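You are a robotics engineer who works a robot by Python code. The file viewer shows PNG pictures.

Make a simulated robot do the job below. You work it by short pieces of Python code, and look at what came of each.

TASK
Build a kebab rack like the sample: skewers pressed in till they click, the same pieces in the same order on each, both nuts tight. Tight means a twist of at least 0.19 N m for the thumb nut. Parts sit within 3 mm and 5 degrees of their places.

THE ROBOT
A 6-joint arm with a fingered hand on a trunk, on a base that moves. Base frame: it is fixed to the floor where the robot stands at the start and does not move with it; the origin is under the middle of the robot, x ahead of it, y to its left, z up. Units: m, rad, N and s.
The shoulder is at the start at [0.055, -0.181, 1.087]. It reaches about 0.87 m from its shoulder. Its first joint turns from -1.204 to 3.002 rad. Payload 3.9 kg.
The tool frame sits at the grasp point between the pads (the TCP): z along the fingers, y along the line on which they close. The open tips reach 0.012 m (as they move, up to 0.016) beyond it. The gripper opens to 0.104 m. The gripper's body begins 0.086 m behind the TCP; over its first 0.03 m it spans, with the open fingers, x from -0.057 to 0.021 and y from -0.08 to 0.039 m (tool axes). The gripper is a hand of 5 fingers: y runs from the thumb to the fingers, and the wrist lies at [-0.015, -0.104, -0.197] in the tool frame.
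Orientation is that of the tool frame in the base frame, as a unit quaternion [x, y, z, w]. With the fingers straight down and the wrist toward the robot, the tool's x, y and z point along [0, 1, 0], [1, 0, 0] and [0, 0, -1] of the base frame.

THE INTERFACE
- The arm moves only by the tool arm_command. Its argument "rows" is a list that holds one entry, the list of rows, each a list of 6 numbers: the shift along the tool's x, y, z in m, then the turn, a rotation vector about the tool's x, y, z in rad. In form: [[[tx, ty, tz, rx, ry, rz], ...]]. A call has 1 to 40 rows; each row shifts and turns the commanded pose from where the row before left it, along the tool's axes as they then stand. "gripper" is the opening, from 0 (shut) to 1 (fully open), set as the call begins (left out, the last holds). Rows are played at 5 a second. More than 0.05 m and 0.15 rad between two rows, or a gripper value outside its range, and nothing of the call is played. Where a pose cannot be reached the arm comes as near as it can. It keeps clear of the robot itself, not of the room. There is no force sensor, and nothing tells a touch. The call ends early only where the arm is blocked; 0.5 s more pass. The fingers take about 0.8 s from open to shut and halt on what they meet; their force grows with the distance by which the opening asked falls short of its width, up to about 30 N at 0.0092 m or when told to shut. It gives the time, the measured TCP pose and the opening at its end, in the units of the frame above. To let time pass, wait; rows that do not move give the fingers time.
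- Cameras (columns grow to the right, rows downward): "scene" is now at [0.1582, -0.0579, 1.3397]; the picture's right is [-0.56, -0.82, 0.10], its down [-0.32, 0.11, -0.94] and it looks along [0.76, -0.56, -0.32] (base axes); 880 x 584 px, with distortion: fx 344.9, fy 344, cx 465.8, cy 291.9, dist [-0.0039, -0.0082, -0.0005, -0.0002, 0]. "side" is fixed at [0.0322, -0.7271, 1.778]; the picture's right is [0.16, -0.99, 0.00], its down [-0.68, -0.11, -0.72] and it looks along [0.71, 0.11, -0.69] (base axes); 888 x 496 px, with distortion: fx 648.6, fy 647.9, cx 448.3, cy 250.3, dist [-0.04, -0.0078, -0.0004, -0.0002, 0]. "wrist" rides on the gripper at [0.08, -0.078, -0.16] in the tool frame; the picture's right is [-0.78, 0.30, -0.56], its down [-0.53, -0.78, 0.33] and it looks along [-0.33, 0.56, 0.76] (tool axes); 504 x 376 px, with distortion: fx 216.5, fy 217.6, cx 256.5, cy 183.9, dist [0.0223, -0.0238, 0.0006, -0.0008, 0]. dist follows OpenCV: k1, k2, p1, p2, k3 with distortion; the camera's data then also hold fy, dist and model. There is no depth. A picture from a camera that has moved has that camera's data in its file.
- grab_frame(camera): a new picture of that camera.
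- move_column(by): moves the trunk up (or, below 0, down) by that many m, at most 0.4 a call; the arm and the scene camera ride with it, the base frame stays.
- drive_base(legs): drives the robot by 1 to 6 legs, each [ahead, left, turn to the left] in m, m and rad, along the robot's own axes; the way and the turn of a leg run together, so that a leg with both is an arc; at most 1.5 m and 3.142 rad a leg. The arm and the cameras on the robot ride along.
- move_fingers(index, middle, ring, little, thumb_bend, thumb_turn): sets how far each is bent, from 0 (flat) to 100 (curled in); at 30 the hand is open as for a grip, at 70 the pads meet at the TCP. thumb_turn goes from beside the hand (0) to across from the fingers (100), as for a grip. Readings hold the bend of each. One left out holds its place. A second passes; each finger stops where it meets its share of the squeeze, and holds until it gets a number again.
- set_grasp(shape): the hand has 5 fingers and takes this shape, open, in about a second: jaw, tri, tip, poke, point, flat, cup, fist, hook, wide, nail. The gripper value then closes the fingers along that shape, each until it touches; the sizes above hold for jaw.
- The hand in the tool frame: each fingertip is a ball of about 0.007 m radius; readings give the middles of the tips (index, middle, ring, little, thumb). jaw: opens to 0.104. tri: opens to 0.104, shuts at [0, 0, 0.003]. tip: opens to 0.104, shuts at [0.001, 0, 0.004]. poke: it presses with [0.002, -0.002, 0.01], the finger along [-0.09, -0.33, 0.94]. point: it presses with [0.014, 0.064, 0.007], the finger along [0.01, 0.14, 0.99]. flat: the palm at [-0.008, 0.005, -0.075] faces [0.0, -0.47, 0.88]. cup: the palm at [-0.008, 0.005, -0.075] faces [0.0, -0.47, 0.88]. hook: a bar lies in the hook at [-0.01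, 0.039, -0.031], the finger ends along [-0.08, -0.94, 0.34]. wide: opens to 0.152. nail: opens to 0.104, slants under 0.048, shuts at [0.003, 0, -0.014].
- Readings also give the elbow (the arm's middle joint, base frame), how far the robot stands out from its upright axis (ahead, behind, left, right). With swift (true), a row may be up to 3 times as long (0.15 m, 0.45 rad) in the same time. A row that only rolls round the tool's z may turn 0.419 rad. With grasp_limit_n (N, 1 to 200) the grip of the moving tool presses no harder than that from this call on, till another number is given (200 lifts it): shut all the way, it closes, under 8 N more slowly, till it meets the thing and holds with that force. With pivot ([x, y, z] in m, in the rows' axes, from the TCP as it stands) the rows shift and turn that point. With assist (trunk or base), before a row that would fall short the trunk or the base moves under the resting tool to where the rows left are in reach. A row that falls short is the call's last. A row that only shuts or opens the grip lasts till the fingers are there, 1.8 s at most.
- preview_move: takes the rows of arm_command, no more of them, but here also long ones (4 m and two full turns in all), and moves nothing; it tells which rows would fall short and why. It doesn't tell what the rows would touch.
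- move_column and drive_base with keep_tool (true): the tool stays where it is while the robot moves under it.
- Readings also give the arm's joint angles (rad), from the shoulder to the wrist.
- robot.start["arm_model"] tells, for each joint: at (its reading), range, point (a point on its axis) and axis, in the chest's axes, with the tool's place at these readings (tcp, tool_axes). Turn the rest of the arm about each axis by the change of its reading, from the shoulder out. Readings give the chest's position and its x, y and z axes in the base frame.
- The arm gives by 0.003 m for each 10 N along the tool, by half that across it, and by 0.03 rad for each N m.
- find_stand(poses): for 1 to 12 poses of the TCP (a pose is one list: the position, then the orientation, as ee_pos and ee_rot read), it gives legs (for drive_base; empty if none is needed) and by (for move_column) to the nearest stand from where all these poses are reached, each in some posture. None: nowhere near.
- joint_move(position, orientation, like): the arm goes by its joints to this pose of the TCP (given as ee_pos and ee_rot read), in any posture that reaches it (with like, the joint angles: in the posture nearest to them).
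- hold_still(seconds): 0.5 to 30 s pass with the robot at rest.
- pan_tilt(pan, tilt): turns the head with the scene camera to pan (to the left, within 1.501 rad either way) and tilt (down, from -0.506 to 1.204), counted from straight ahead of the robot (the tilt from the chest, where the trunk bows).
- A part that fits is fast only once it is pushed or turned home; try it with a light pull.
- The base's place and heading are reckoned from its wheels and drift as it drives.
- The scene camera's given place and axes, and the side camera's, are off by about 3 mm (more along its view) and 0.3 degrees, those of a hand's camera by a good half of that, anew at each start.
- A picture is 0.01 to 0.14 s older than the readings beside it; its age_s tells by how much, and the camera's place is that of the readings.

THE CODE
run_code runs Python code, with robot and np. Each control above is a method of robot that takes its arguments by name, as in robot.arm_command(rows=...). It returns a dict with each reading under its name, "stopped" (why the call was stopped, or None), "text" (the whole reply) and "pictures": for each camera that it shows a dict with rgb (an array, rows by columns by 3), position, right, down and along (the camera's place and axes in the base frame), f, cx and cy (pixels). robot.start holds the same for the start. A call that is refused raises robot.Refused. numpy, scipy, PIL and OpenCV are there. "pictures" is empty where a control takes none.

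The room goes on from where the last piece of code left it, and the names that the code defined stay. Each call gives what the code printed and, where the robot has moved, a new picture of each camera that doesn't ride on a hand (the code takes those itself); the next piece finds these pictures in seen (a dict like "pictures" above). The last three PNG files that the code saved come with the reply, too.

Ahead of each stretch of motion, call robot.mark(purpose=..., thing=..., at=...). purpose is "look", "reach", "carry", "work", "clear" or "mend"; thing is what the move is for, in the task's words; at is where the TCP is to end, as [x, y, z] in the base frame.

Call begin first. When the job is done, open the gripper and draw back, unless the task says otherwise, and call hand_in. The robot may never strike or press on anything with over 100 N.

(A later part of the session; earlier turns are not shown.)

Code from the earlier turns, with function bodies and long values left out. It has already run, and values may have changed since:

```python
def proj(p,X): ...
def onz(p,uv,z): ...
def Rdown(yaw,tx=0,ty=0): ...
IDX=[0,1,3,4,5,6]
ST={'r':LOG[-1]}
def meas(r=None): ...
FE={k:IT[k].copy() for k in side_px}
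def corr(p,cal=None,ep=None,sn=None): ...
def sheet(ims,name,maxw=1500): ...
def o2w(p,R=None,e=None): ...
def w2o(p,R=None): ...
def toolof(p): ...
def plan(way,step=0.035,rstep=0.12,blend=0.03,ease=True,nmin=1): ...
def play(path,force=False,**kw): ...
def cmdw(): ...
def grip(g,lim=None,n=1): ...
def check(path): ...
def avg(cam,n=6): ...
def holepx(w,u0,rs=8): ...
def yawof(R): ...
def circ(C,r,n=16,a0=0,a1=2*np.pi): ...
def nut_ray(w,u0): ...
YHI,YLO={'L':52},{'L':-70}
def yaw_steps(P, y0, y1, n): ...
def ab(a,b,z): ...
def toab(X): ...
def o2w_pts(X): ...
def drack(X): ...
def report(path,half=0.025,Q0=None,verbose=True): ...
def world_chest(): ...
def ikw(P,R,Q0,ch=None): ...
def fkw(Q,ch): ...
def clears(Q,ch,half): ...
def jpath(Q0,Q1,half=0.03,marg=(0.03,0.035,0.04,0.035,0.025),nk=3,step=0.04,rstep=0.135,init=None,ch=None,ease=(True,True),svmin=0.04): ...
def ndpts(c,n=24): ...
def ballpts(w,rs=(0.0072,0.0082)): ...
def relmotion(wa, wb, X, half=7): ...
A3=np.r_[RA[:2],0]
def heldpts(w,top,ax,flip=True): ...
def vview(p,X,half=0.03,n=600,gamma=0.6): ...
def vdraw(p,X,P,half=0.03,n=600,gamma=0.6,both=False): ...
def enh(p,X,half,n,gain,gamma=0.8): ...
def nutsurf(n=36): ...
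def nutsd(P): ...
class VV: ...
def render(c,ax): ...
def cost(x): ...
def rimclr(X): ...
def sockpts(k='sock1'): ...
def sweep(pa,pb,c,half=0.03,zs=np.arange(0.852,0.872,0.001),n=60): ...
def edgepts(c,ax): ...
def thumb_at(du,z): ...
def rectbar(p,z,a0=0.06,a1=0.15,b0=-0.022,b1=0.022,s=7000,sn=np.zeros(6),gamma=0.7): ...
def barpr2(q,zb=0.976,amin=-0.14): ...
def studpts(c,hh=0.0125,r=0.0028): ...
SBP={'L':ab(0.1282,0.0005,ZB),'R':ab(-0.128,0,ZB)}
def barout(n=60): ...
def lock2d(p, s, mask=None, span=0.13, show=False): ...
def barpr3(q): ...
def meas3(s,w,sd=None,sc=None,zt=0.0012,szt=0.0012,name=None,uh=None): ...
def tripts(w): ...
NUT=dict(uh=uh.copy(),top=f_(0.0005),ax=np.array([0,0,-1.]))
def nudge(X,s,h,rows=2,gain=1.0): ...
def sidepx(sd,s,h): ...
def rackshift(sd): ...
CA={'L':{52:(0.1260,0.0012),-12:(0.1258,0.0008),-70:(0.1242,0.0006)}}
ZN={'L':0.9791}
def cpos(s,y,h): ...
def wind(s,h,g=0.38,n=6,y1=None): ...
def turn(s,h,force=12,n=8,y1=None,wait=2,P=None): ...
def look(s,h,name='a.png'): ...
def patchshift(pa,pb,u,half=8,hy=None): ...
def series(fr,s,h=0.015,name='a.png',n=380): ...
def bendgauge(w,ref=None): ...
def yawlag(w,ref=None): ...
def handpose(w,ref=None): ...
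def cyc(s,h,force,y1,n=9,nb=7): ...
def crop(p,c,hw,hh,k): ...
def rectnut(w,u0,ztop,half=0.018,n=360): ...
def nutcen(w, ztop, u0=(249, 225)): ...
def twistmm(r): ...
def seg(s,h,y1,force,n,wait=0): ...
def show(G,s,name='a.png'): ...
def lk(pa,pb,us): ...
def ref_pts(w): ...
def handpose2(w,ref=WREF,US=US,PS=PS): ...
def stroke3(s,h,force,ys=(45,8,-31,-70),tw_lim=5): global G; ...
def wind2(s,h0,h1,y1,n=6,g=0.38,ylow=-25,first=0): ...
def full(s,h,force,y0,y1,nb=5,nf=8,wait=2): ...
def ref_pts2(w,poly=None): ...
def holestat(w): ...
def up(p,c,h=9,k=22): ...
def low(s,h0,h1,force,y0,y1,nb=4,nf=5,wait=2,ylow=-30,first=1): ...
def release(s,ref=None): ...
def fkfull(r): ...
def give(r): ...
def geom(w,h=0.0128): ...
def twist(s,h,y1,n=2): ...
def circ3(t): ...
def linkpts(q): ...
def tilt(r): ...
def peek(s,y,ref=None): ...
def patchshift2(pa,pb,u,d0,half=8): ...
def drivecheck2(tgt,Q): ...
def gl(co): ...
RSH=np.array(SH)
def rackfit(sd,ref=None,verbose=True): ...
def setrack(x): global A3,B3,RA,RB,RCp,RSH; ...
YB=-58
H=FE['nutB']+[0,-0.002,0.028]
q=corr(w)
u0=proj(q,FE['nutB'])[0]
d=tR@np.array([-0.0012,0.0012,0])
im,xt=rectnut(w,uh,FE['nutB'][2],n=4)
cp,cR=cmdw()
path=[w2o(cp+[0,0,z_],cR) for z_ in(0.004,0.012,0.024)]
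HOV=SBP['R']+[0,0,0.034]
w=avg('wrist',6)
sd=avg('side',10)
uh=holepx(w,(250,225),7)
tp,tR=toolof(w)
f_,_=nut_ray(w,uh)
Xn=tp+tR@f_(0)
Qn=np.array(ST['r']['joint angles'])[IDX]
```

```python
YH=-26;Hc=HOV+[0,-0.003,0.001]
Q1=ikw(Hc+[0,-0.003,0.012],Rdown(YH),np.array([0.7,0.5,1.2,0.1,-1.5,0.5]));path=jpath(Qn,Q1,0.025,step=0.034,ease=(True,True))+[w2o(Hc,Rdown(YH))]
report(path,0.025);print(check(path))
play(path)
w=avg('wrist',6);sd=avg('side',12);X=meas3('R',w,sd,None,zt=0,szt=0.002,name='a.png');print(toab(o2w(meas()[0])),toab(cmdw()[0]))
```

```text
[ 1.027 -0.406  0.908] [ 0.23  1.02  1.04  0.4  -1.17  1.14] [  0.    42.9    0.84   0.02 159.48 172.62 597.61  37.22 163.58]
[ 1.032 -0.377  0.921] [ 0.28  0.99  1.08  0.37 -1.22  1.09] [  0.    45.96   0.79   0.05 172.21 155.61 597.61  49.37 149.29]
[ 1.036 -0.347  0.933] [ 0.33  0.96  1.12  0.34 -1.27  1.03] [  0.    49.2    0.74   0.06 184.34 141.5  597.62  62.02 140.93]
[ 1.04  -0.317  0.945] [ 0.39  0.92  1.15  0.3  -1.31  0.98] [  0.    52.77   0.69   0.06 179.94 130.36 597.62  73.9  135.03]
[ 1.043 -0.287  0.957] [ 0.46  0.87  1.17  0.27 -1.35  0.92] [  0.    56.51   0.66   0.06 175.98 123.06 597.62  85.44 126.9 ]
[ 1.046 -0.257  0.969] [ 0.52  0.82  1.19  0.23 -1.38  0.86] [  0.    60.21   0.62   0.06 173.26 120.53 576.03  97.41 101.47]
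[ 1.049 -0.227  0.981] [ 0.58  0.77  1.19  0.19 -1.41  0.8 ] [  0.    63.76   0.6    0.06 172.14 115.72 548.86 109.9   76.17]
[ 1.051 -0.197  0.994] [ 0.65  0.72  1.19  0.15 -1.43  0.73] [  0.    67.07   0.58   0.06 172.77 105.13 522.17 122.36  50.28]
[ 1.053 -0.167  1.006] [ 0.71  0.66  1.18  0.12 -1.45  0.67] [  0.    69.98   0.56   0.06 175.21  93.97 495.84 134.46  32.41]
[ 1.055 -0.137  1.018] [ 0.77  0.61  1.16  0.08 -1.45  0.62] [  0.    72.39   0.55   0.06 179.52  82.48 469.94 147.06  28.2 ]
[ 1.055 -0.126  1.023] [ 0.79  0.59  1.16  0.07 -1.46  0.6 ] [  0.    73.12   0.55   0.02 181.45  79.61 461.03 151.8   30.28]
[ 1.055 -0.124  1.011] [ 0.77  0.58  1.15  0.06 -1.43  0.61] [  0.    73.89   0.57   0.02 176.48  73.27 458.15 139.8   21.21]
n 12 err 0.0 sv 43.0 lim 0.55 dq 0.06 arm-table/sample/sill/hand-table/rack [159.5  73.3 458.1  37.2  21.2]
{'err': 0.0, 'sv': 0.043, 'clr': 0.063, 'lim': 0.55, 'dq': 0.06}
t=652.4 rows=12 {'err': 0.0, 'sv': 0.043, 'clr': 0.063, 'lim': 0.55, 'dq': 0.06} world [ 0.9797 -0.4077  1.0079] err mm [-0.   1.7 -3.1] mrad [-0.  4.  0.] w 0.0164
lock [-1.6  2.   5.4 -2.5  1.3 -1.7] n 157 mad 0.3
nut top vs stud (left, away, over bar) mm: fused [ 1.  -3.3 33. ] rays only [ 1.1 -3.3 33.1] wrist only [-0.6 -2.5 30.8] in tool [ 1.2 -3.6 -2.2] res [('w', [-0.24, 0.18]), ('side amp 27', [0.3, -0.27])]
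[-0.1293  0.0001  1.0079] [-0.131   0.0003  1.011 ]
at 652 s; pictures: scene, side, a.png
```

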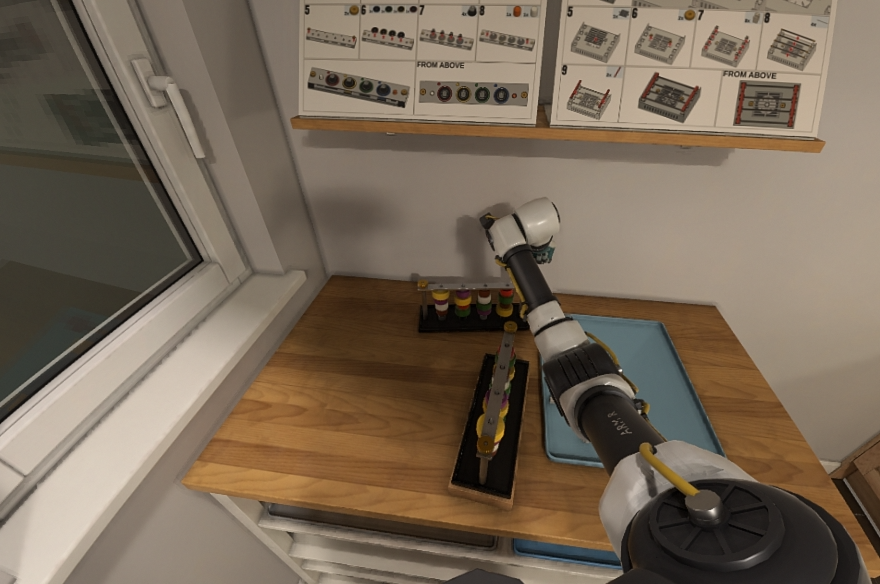

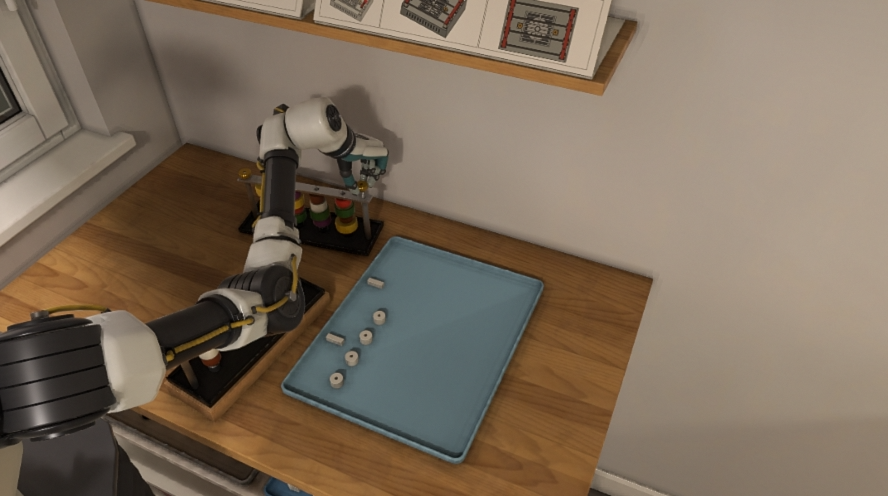

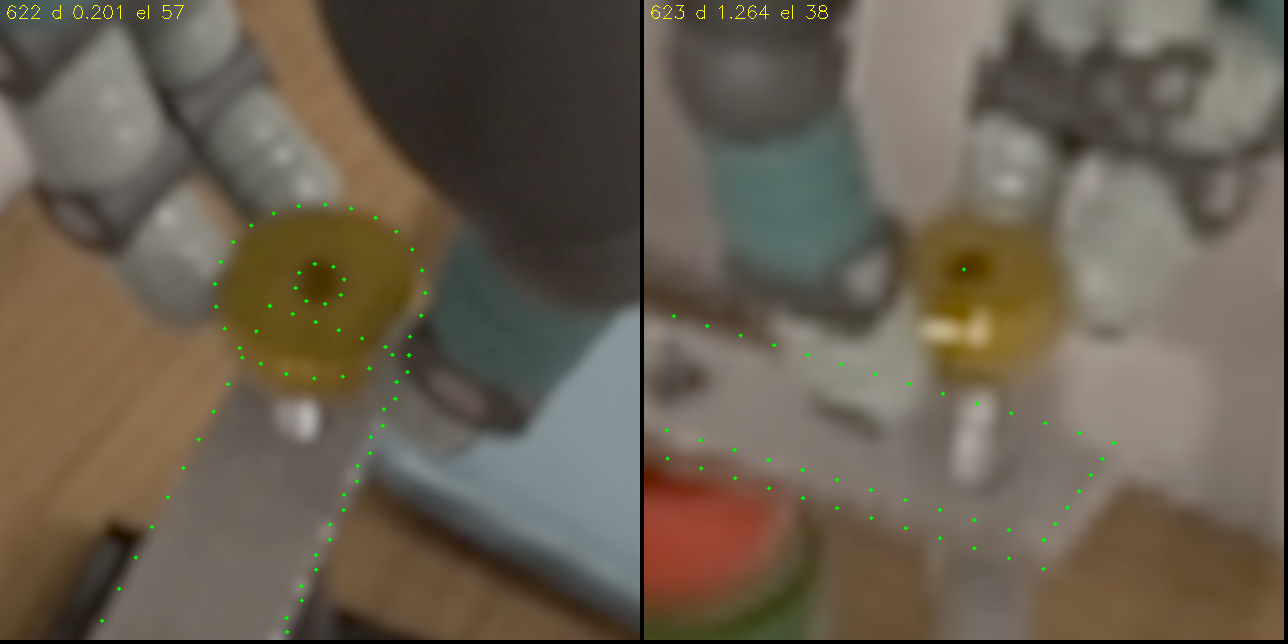

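```python
X=X-0.0002*A3
nudge(X,'R',0.0275,2,1.0)
w=avg('wrist',6);sd=avg('side',12);X=meas3('R',w,sd,None,zt=-0.0008,szt=0.002,name='a.png');print(toab(o2w(meas()[0])),toab(cmdw()[0]))
```

```text
t=653.1 rows=2 {'err': 0.0, 'sv': 0.073, 'clr': 0.072, 'lim': 0.59, 'dq': 0.04} world [ 0.9833 -0.4101  1.0034] err mm [ 0.4  0.6 -2.1] mrad [-0.  4. -1.] w 0.0164
lock [-2.1  2.   4.7 -0.7  1.9 -1.7] n 154 mad 0.32
nut top vs stud (left, away, over bar) mm: fused [ 0.4  0.3 28.5] rays only [ 0.4  0.3 28.6] wrist only [-0.7  0.8 26.7] in tool [ 1.2 -3.5 -2.6] res [('w', [0.02, -0.04]), ('side amp 19', [-0.03, 0.08])]
[-0.1312  0.0039  1.0034] [-0.1318  0.0036  1.0055]
at 653 s; pictures: scene, side, a.png
```

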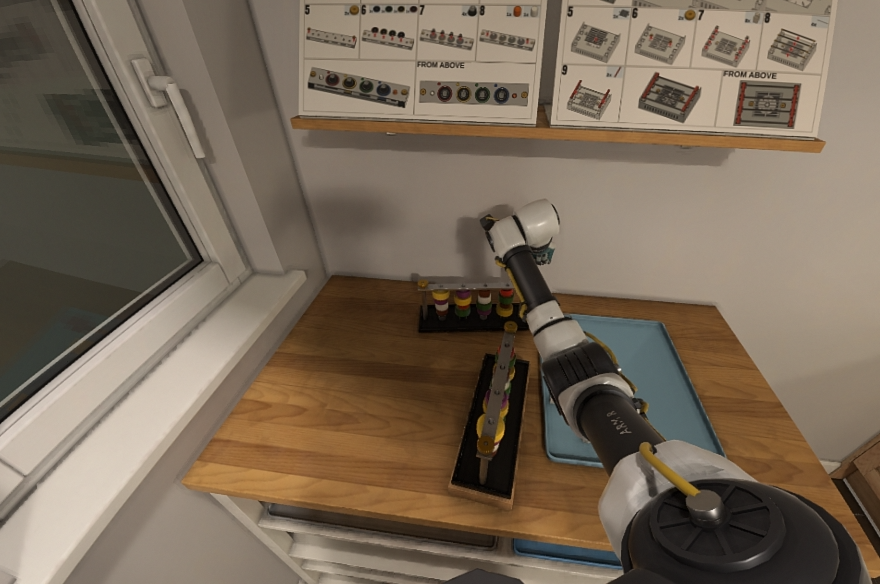

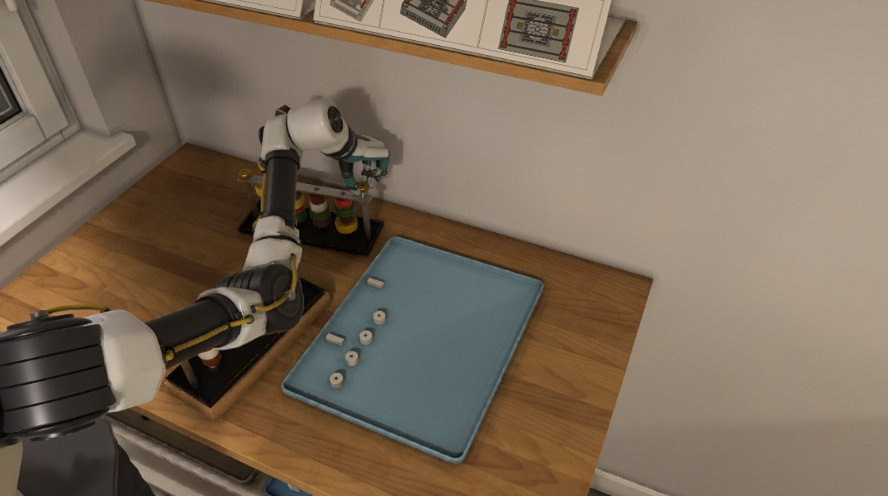

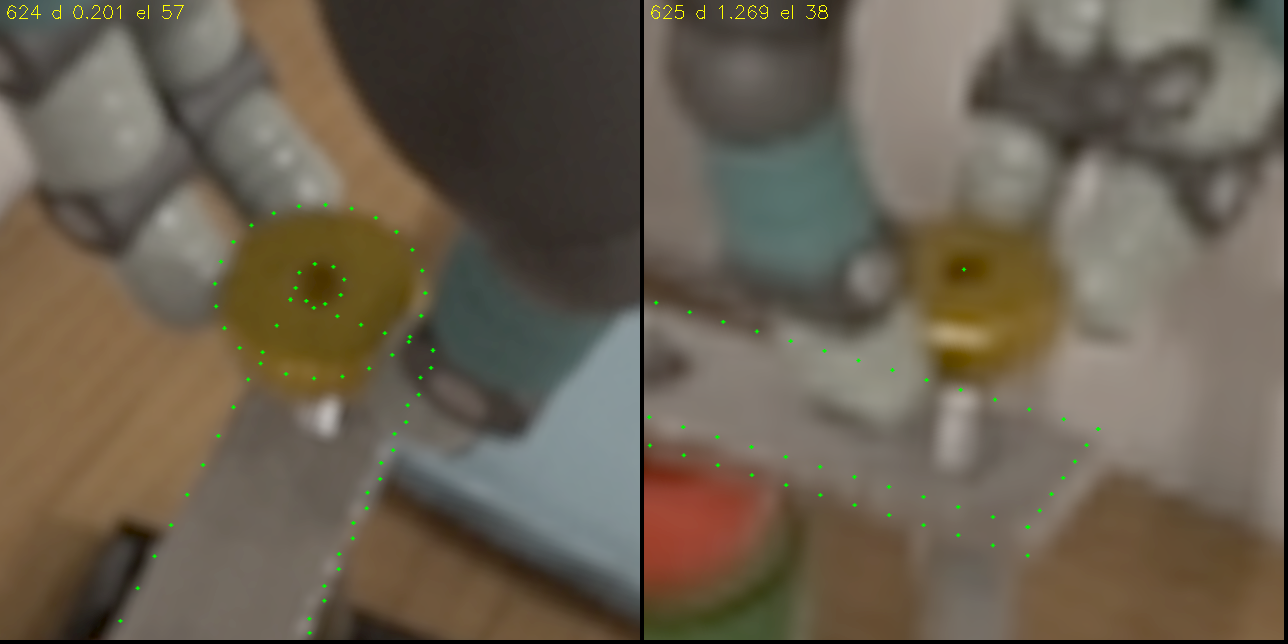

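```python
robot.mark(purpose='carry',thing='thumb nut',at=[round(float(a_),4) for a_ in w2o(SBP['R']+[0,0,0.017])])
nudge(X,'R',0.0205,3,0.6)
w=avg('wrist',6);sd=avg('side',12);X=meas3('R',w,sd,None,zt=-0.0015,szt=0.002,name='a.png');print(toab(o2w(meas()[0])),toab(cmdw()[0]),holepx(w,NUT['uh'],4),NUT['uh'],tilt(w['read']))
```

```text
t=654.2 rows=3 {'err': 0.0, 'sv': 0.073, 'clr': 0.069, 'lim': 0.6, 'dq': 0.02} world [ 0.9834 -0.4099  0.996 ] err mm [ 0.7  1.  -1.5] mrad [-0.  4. -1.] w 0.0164
lock [-2.1  2.2  6.4 -0.9  1.6 -1.5] n 151 mad 0.34
nut top vs stud (left, away, over bar) mm: fused [ 0.9  0.4 22.5] rays only [ 0.9  0.4 22.5] wrist only [ 0.   0.8 21. ] in tool [ 1.3 -3.6 -3. ] res [('w', [0.07, -0.08]), ('side amp 21', [-0.09, 0.14])]
[-0.131  0.004  0.996] [-0.1321  0.0034  0.9975] [251.0283 227.1149] [250.9542 226.508 ] [  3.6 -18.4]
at 654 s; pictures: scene, side, a.png
```

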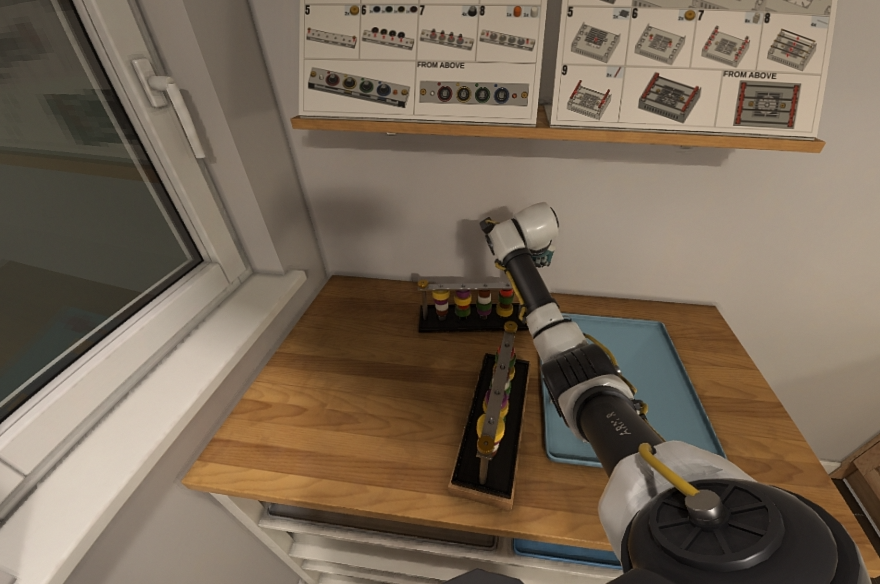

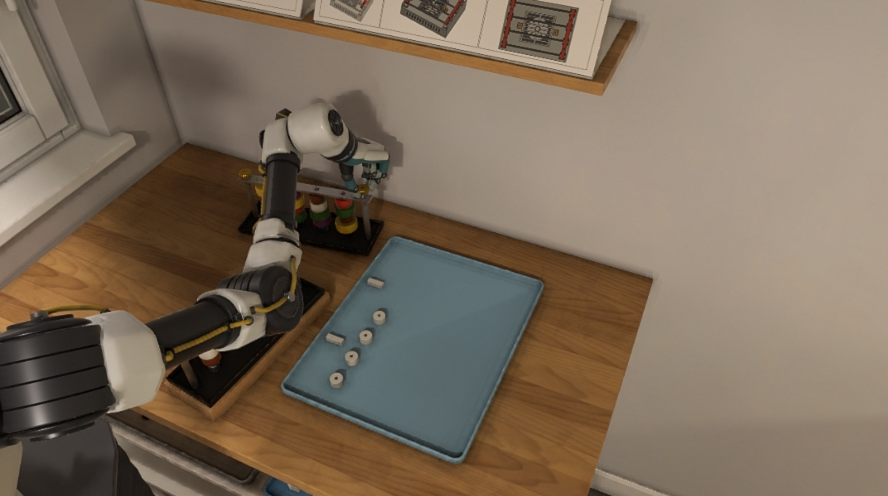

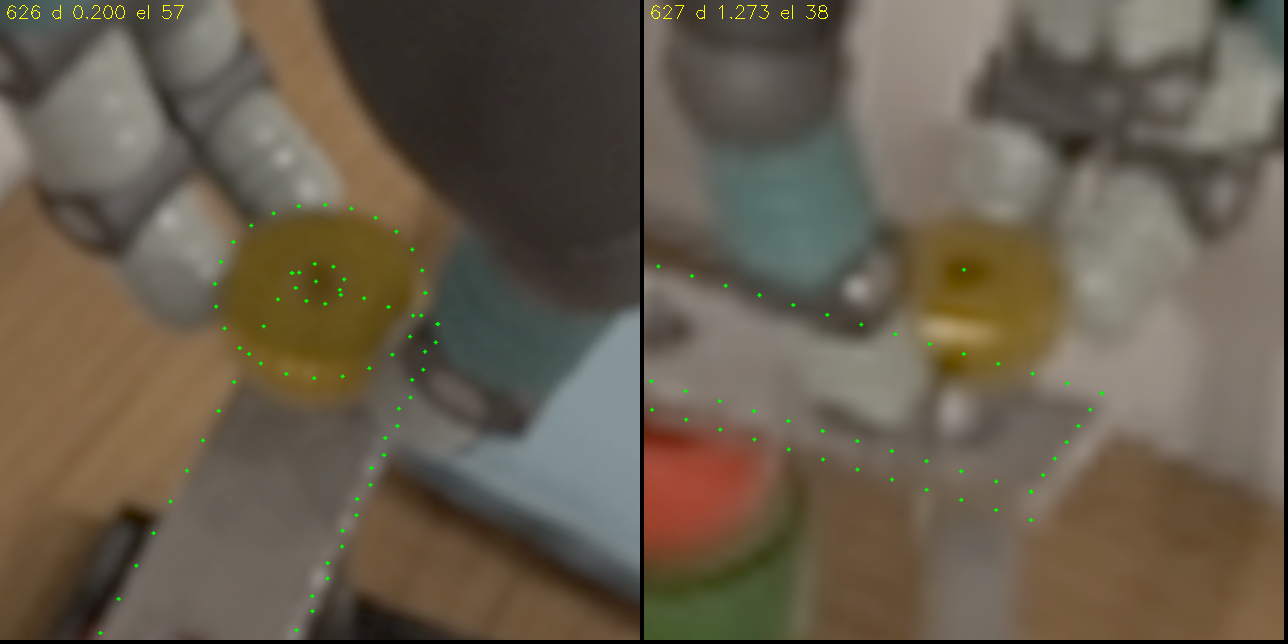

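```python
cp,cR=cmdw();d=-0.0004*A3+[0,0,-0.0058]
play([w2o(cp+d*t,cR) for t in(0.55,1)])
w=avg('wrist',6);sd=avg('side',12);X=meas3('R',w,sd,None,zt=-0.002,szt=0.002,name='a.png');print(toab(o2w(meas()[0])),toab(cmdw()[0]),holepx(w,NUT['uh'],4),NUT['uh'],tilt(w['read']),w['read']['fingertips'])
```

```text
t=654.9 rows=2 {'err': 0.0, 'sv': 0.073, 'clr': 0.067, 'lim': 0.62, 'dq': 0.02} world [ 0.9834 -0.4099  0.9903] err mm [ 0.8  1.4 -1.4] mrad [2. 4. 0.] w 0.0164
lock [-1.9  1.8  5.6 -0.5  1.  -0.6] n 145 mad 0.34
nut top vs stud (left, away, over bar) mm: fused [ 1.5  0.5 16.5] rays only [ 1.5  0.5 16.5] wrist only [ 1.   0.7 15.5] in tool [ 2.2 -4.1 -2.9] res [('w', [0.03, -0.04]), ('side amp 19', [-0.04, 0.07])]
[-0.131   0.004   0.9903] [-0.1325  0.0034  0.9917] [250.0736 227.1404] [250.9542 226.508 ] [  3.4 -18.7] [[0.0095, 0.0143, 0.0039], [-0.0098, 0.0131, 0.003], [-0.0254, -0.0045, -0.0657], [-0.037, -0.0068, -0.07], [-0.0003, -0.0201, 0.0031]]
at 655 s; pictures: scene, side, a.png
```

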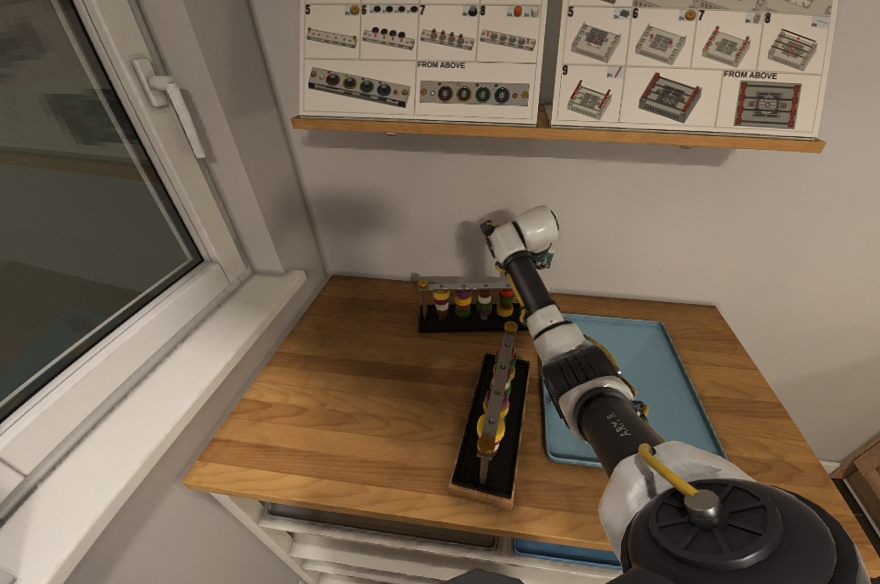

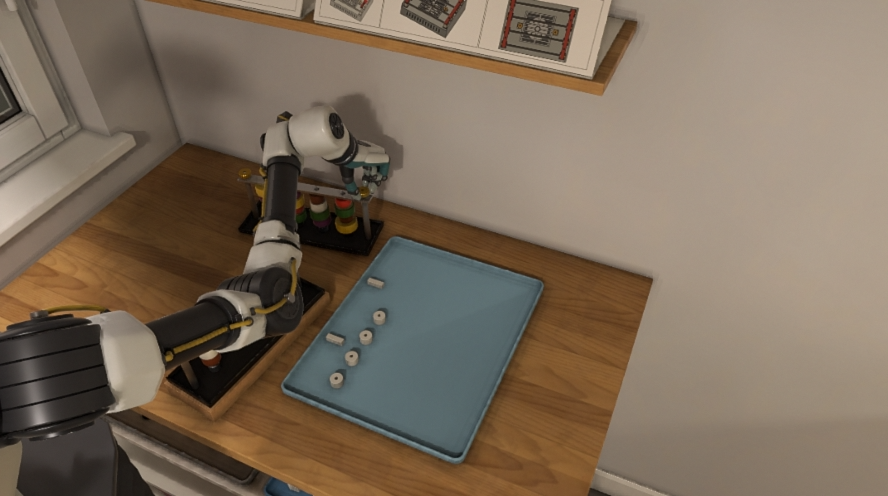

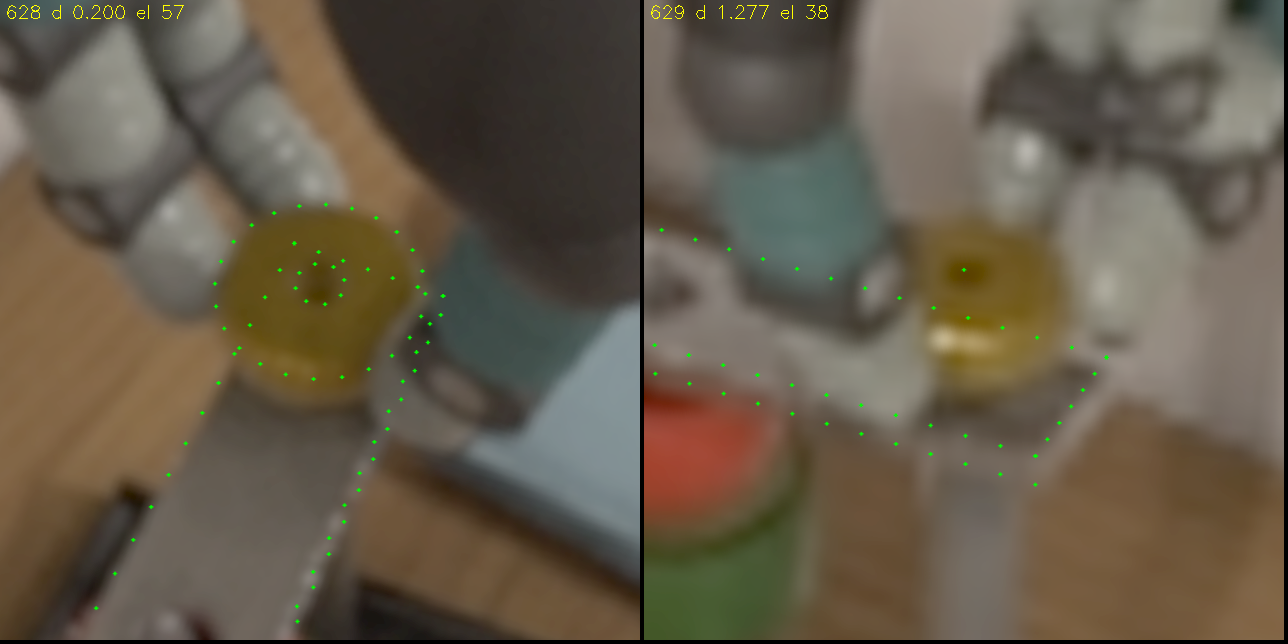

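```python
CA['R']={52:(-0.1311,0.0019),-70:(-0.1311,0.0019)};ZN['R']=0.9791;YHI['R']=38;YLO['R']=-72
cp,cR=cmdw();AXR=cpos('R',0,0)[:2];off=np.array([0.0006,-0.0019,0]);ys=yaw_steps(cp,-26,-72,4)
path=[w2o(np.r_[AXR-(Rdown(y_)@off)[:2],cp[2]-0.0006-0.0006*i/3],Rdown(y_)) for i,y_ in enumerate(ys)]
print([toab(o2w(p_[0])).round(4) for p_ in path],toab(cp))
robot.mark(purpose='work',thing='thumb nut',at=[round(float(a_),4) for a_ in path[-1][0]]);play(path,grasp_limit_n=10)
w=avg('wrist',6);sd=avg('side',12);r=w['read'];print(holepx(w,NUT['uh'],4),circ3(r['fingertips']),tilt(r),sidepx(sd,'R',0.016));x,_=rackfit(sd)
GR=[(w,sd,-72,10)];Xs=SBP['R']+[0,0,0.014];sheet([vview(w,Xs,0.035,640)[0],vdraw(sd,Xs,np.array([Xs]),0.035,640)],'a.png',1950)
```

```text
[array([-0.1326,  0.0032,  0.9911]), array([-0.1329,  0.0028,  0.9909]), array([-0.133 ,  0.0023,  0.9907]), array([-0.1331,  0.0021,  0.9905])] [-0.1325  0.0034  0.9917]
t=656.1 rows=4 {'err': 0.0, 'sv': 0.038, 'clr': 0.052, 'lim': 0.5, 'dq': 0.24} world [ 0.9822 -0.41    0.9902] err mm [ 0.9  1.8 -0.3] mrad [-6. -1.  1.] w 0.0158
[250.3136 227.5552] (array([-0.5, -2.2]), 17.9) [  3.  -18.7] (array([362.3443, 189.6927]), 17.63, -0.2, 30)
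rack left/away mm [-2.8  -8.79] turn deg 3.04 res {'post R': [-0.0, -1.35], 'stack4': [0.05, 0.07], 'stack2': [-0.02, -0.02], 'stack1': [-0.18, -0.02], 'baseL': [1.5, 1.77], 'baseR': [0.42, 0.09], 'stack3': [0.0, -0.01], 'backR': [-0.32, -0.03]}
at 656 s; pictures: scene, side, a.png
```

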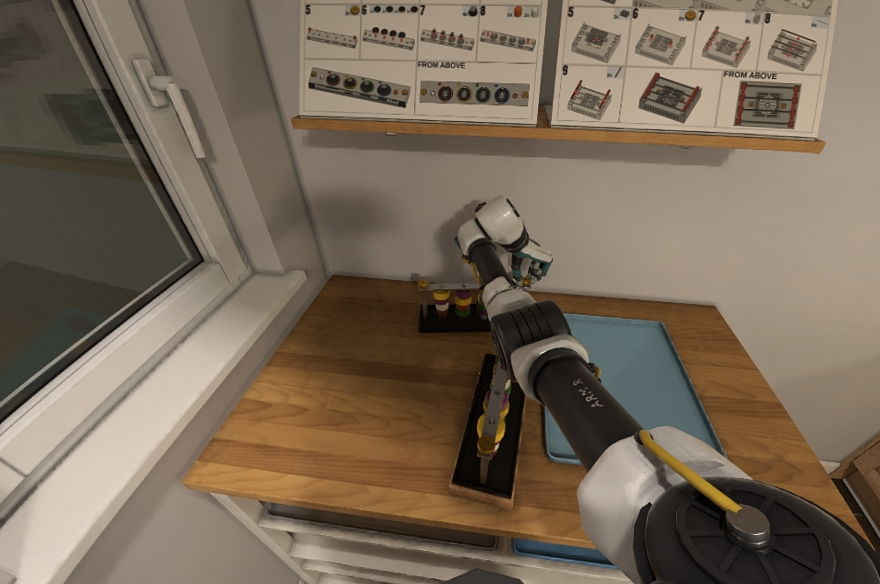

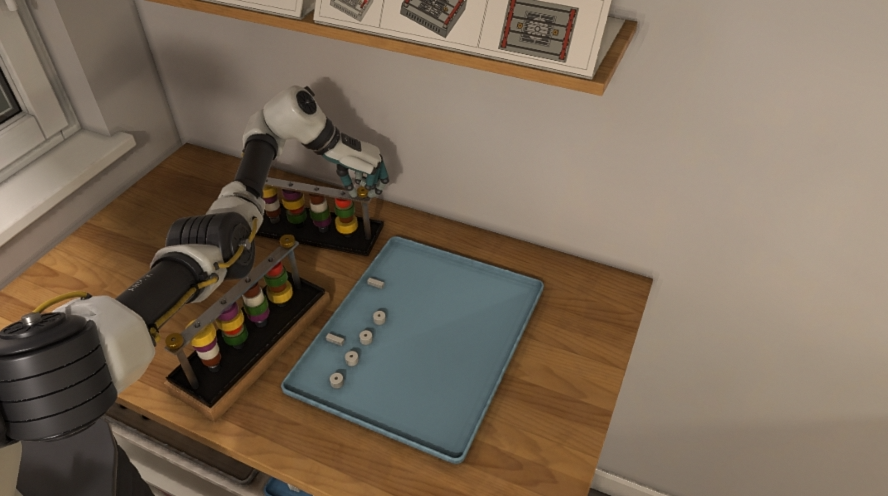

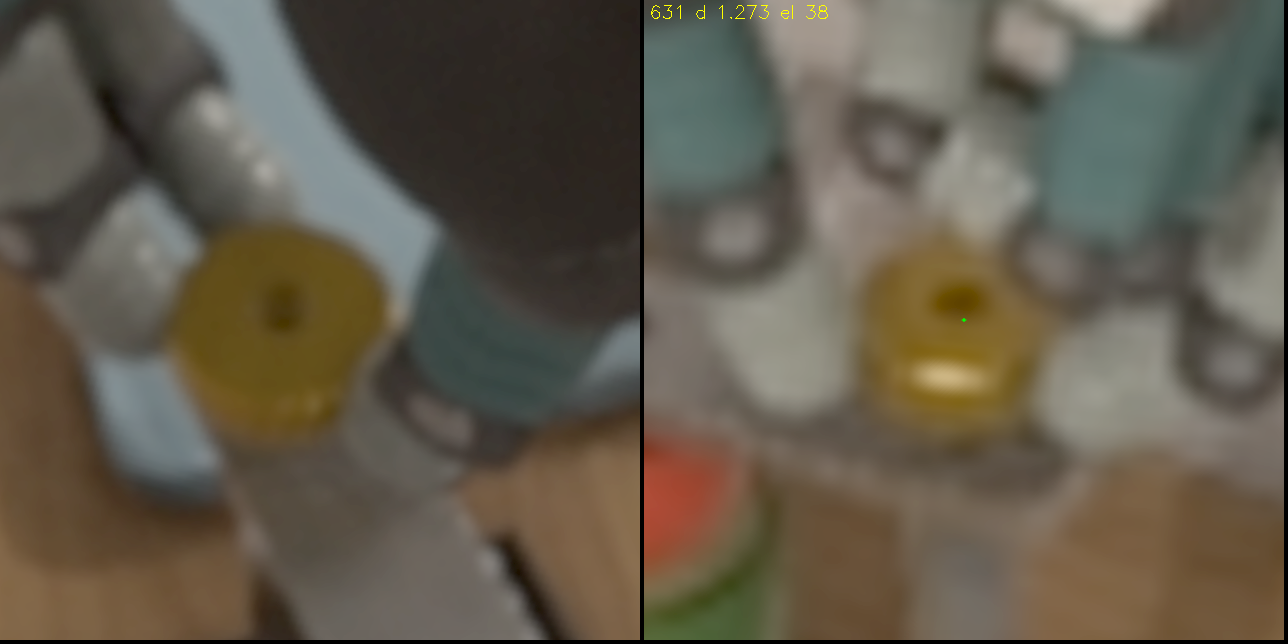

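```python
def run(s,h,force,y0,y1,nb=7,nf=8,wait=2,sink=0.0004,g=0.38):
    cp,cR=cmdw();yc=yawof(cR);ys=yaw_steps(cp,yc,y0,nb);pc=cp.copy();path=[w2o(cp,cR)]
    for y_ in ys:
        d=cpos(s,y_,h)-pc;pc=pc+d*min(1,0.0009/max(1e-9,np.linalg.norm(d)));path.append(w2o(pc,Rdown(y_)))
    robot.mark(purpose='work',thing='thumb nut',at=[round(float(a_),4) for a_ in path[-1][0]]);play(path,gripper=g)
    ys=yaw_steps(pc,y0,y1,nf);path=[w2o(pc,Rdown(y0))]*wait+[w2o(cpos(s,y_,h-sink*(i+1)/nf),Rdown(y_)) for i,y_ in enumerate(ys)]
    robot.mark(purpose='work',thing='thumb nut',at=[round(float(a_),4) for a_ in path[-1][0]]);play(path,gripper=0,grasp_limit_n=force)
    return note(s,y1,force)
def note(s,y1,force):
    w=avg('wrist',6);sd=avg('side',12);r=w['read'];x,_=rackfit(sd,verbose=False);GR.append((w,sd,y1,force));hs=holestat(w)
    print('   circle',*circ3(r['fingertips']),'twist',twistmm(r),'tilt',tilt(r),'hole',*hs,'side',sidepx(sd,s,0.015),'rack',(x[:2]*1e3).round(2),np.degrees(x[2]).round(2));return x,r
x,r=run('R',0.0138,12,40,-74,sink=0.0012)
cp,cR=cmdw();z0=meas()[0][2]
play([w2o(cp+[0,0,0.004],cR)]);x,r=note('R',-74,12);print('hand rose mm',round((meas()[0][2]-z0)*1e3,1));show(GR,'R')
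```

```text
t=659.1 rows=8 {'err': 0.0, 'sv': 0.034, 'clr': 0.054, 'lim': 0.5, 'dq': 0.34} world [ 0.9813 -0.4095  0.9915] err mm [ 0.   0.2 -1.4] mrad [ 1. -3.  3.] w 0.0398
t=663.0 rows=10 {'err': 0.0, 'sv': 0.033, 'clr': 0.052, 'lim': 0.46, 'dq': 0.3} world [ 0.982  -0.4084  0.9899] err mm [ 0.7  1.4 -1.8] mrad [2. 0. 1.] w 0.0184
   circle [ 1.4 -0.3] 17.0 twist 2.2 tilt [  3.1 -18.7] hole [250.5 225.7] 0.75 -10.2 0.06 side (array([364.8588, 189.1472]), 18.23, 2.36, 33) rack [-2.74 -8.86] 3.19
t=663.5 rows=1 {'err': 0.0, 'sv': 0.035, 'clr': 0.083, 'lim': 0.49, 'dq': 0.01} world [ 0.9825 -0.4093  0.9917] err mm [ 1.2  0.5 -4. ] mrad [ 4.  3. -1.] w 0.0184
   circle [ 1.1 -0.9] 17.3 twist 0.6 tilt [  3.3 -19.3] hole [250.  226.4] -0.04 -9.99 0.04 side (array([362.5326, 189.9997]), 16.83, -0.05, 26) rack [-2.83 -8.74] 3.06
hand rose mm 1.8
at 663 s; pictures: scene, side, a.png
```

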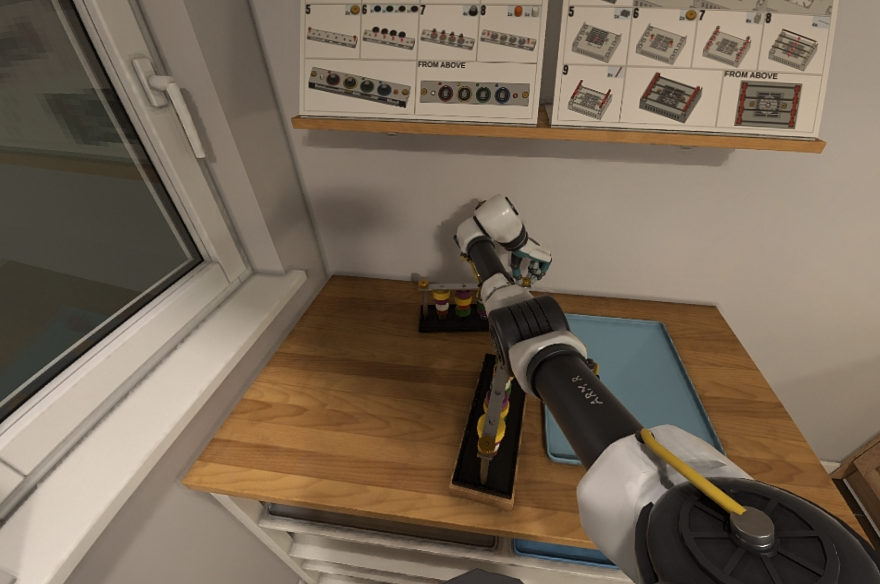

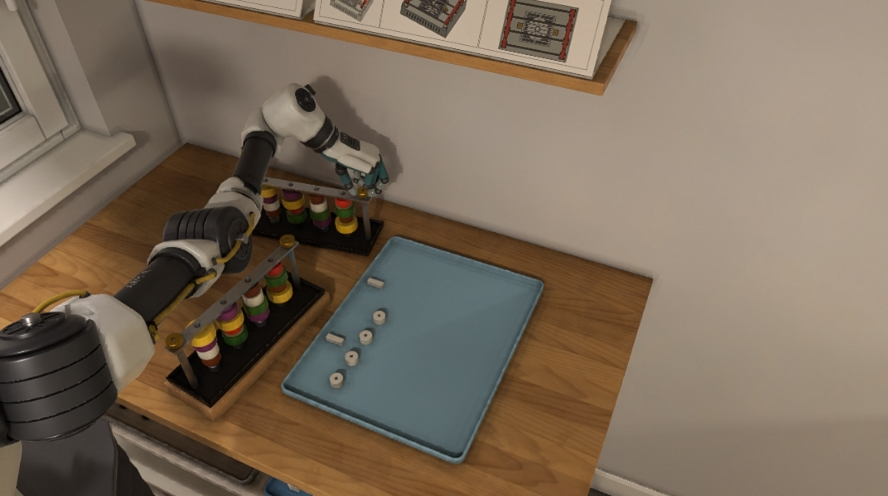

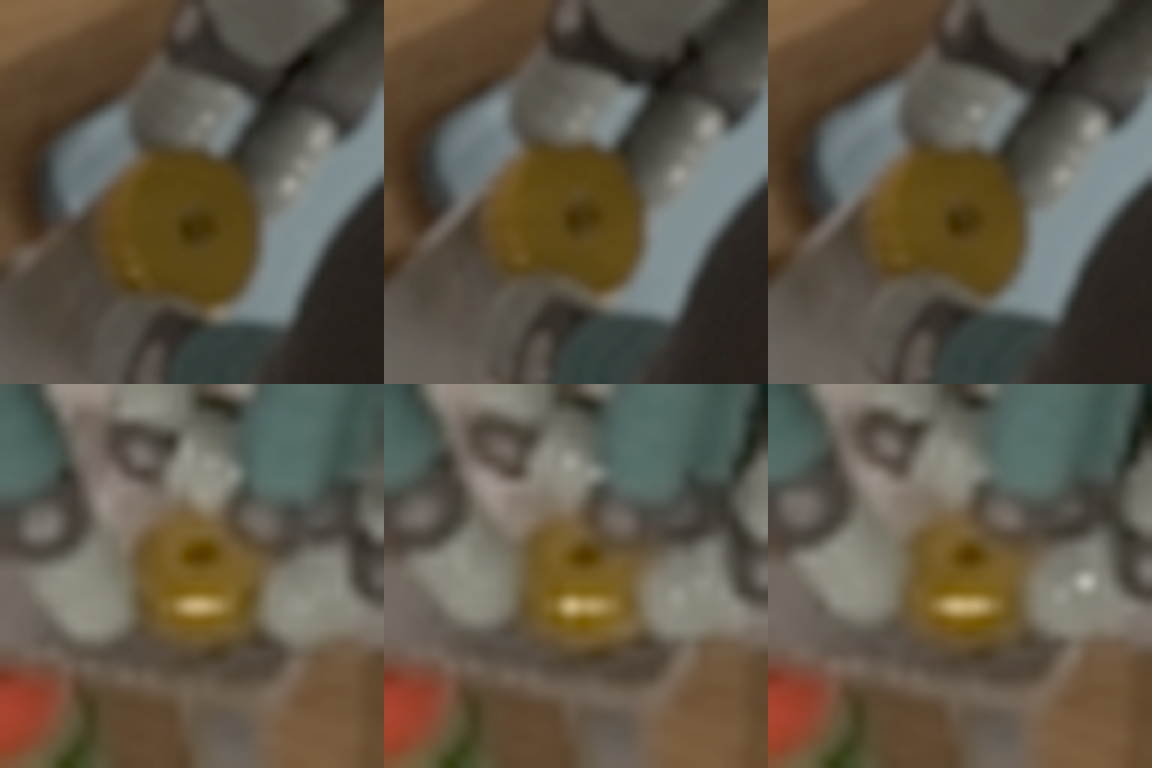

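```python
TOT=160;n0=len(GR)
for i in range(5):
    x,r=run('R',0.0136-0.0002*i,12,40,-74,sink=0.0003);TOT+=114
    if np.abs(x[:2]-RSH[:2]).max()>0.001 or abs(x[2]-RSH[2])>0.008 or abs(twistmm(r))>4.5: print('halt');break
print(TOT);show(GR[n0:],'R')
```

```text
t=666.4 rows=8 {'err': 0.0, 'sv': 0.036, 'clr': 0.053, 'lim': 0.48, 'dq': 0.35} world [ 0.9831 -0.4083  0.99  ] err mm [ 1.8  1.5 -2.7] mrad [ 1. -3.  1.] w 0.0407
t=670.4 rows=10 {'err': 0.0, 'sv': 0.035, 'clr': 0.051, 'lim': 0.48, 'dq': 0.3} world [ 0.9832 -0.4079  0.9904] err mm [ 1.9  1.9 -2. ] mrad [3. 5. 5.] w 0.0182
   circle [ 0.3 -0.3] 17.8 twist 0.5 tilt [  3.4 -18.7] hole [250.4 225.6] 0.03 -11.45 0.06 side (array([362.4468, 190.1444]), 16.5, -0.16, 26) rack [-2.74 -8.76] 3.12
t=673.5 rows=8 {'err': 0.0, 'sv': 0.034, 'clr': 0.053, 'lim': 0.47, 'dq': 0.35} world [ 0.9812 -0.4104  0.9916] err mm [-0.1 -0.7 -0.9] mrad [-2.  5.  5.] w 0.0388
t=676.7 rows=10 {'err': 0.0, 'sv': 0.034, 'clr': 0.051, 'lim': 0.47, 'dq': 0.3} world [ 0.983  -0.4084  0.9911] err mm [ 1.7  1.4 -1.1] mrad [-0.  2. -1.] w 0.0168
   circle [-0.2 -0. ] 17.7 twist 0.5 tilt [  3.4 -19.3] hole [249.5 225.8] 0.61 -9.76 0.05 side (array([365.1225, 189.2779]), 17.83, 2.6, 45) rack [-2.84 -8.84] 3.17
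t=679.5 rows=8 {'err': 0.0, 'sv': 0.034, 'clr': 0.053, 'lim': 0.47, 'dq': 0.35} world [ 0.9827 -0.4086  0.9915] err mm [ 1.4  1.2 -0.8] mrad [-4.  2.  3.] w 0.0393
t=682.7 rows=10 {'err': 0.0, 'sv': 0.033, 'clr': 0.052, 'lim': 0.46, 'dq': 0.3} world [ 0.9822 -0.4088  0.9905] err mm [ 0.9  1.  -1.5] mrad [ 0. -2. -5.] w 0.0185
   circle [ 1.  -0.5] 17.0 twist -1.2 tilt [  3.3 -19.6] hole [249.2 226.7] 0.97 -9.61 0.05 side (array([362.7093, 190.2655]), 16.13, 0.09, 27) rack [-2.77 -8.84] 3.04
t=685.5 rows=8 {'err': 0.0, 'sv': 0.034, 'clr': 0.053, 'lim': 0.47, 'dq': 0.35} world [ 0.9819 -0.4077  0.9924] err mm [0.6 2.1 0.3] mrad [-1.  3. -1.] w 0.0402
t=689.0 rows=10 {'err': 0.0, 'sv': 0.034, 'clr': 0.051, 'lim': 0.47, 'dq': 0.3} world [ 0.9807 -0.4085  0.9914] err mm [-0.6  1.2 -0.4] mrad [ 4.  1. -5.] w 0.0183
   circle [1.5 0.3] 17.1 twist 0.2 tilt [  3.  -18.9] hole [248.2 225.9] 3.33 -8.39 0.1 side (array([363.8032, 191.1351]), 13.69, 1.07, 28) rack [-2.78 -8.79] 3.06
t=692.0 rows=8 {'err': 0.0, 'sv': 0.034, 'clr': 0.053, 'lim': 0.47, 'dq': 0.35} world [ 0.9806 -0.4092  0.9923] err mm [-0.7  0.5  0.4] mrad [ 3.  1. -1.] w 0.0405
t=695.4 rows=10 {'err': 0.0, 'sv': 0.033, 'clr': 0.052, 'lim': 0.46, 'dq': 0.3} world [ 0.9831 -0.4076  0.9925] err mm [1.8 2.2 0.9] mrad [ 2. -2.  1.] w 0.0165
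   circle [-0.3 -0.8] 17.3 twist 1.9 tilt [  3.4 -18.9] hole [248.8 226.9] 1.67 -11.22 0.04 side (array([362.6799, 190.4067]), 15.79, 0.05, 28) rack [-2.81 -8.84] 3.15
730
at 695 s; pictures: scene, side, a.png
```

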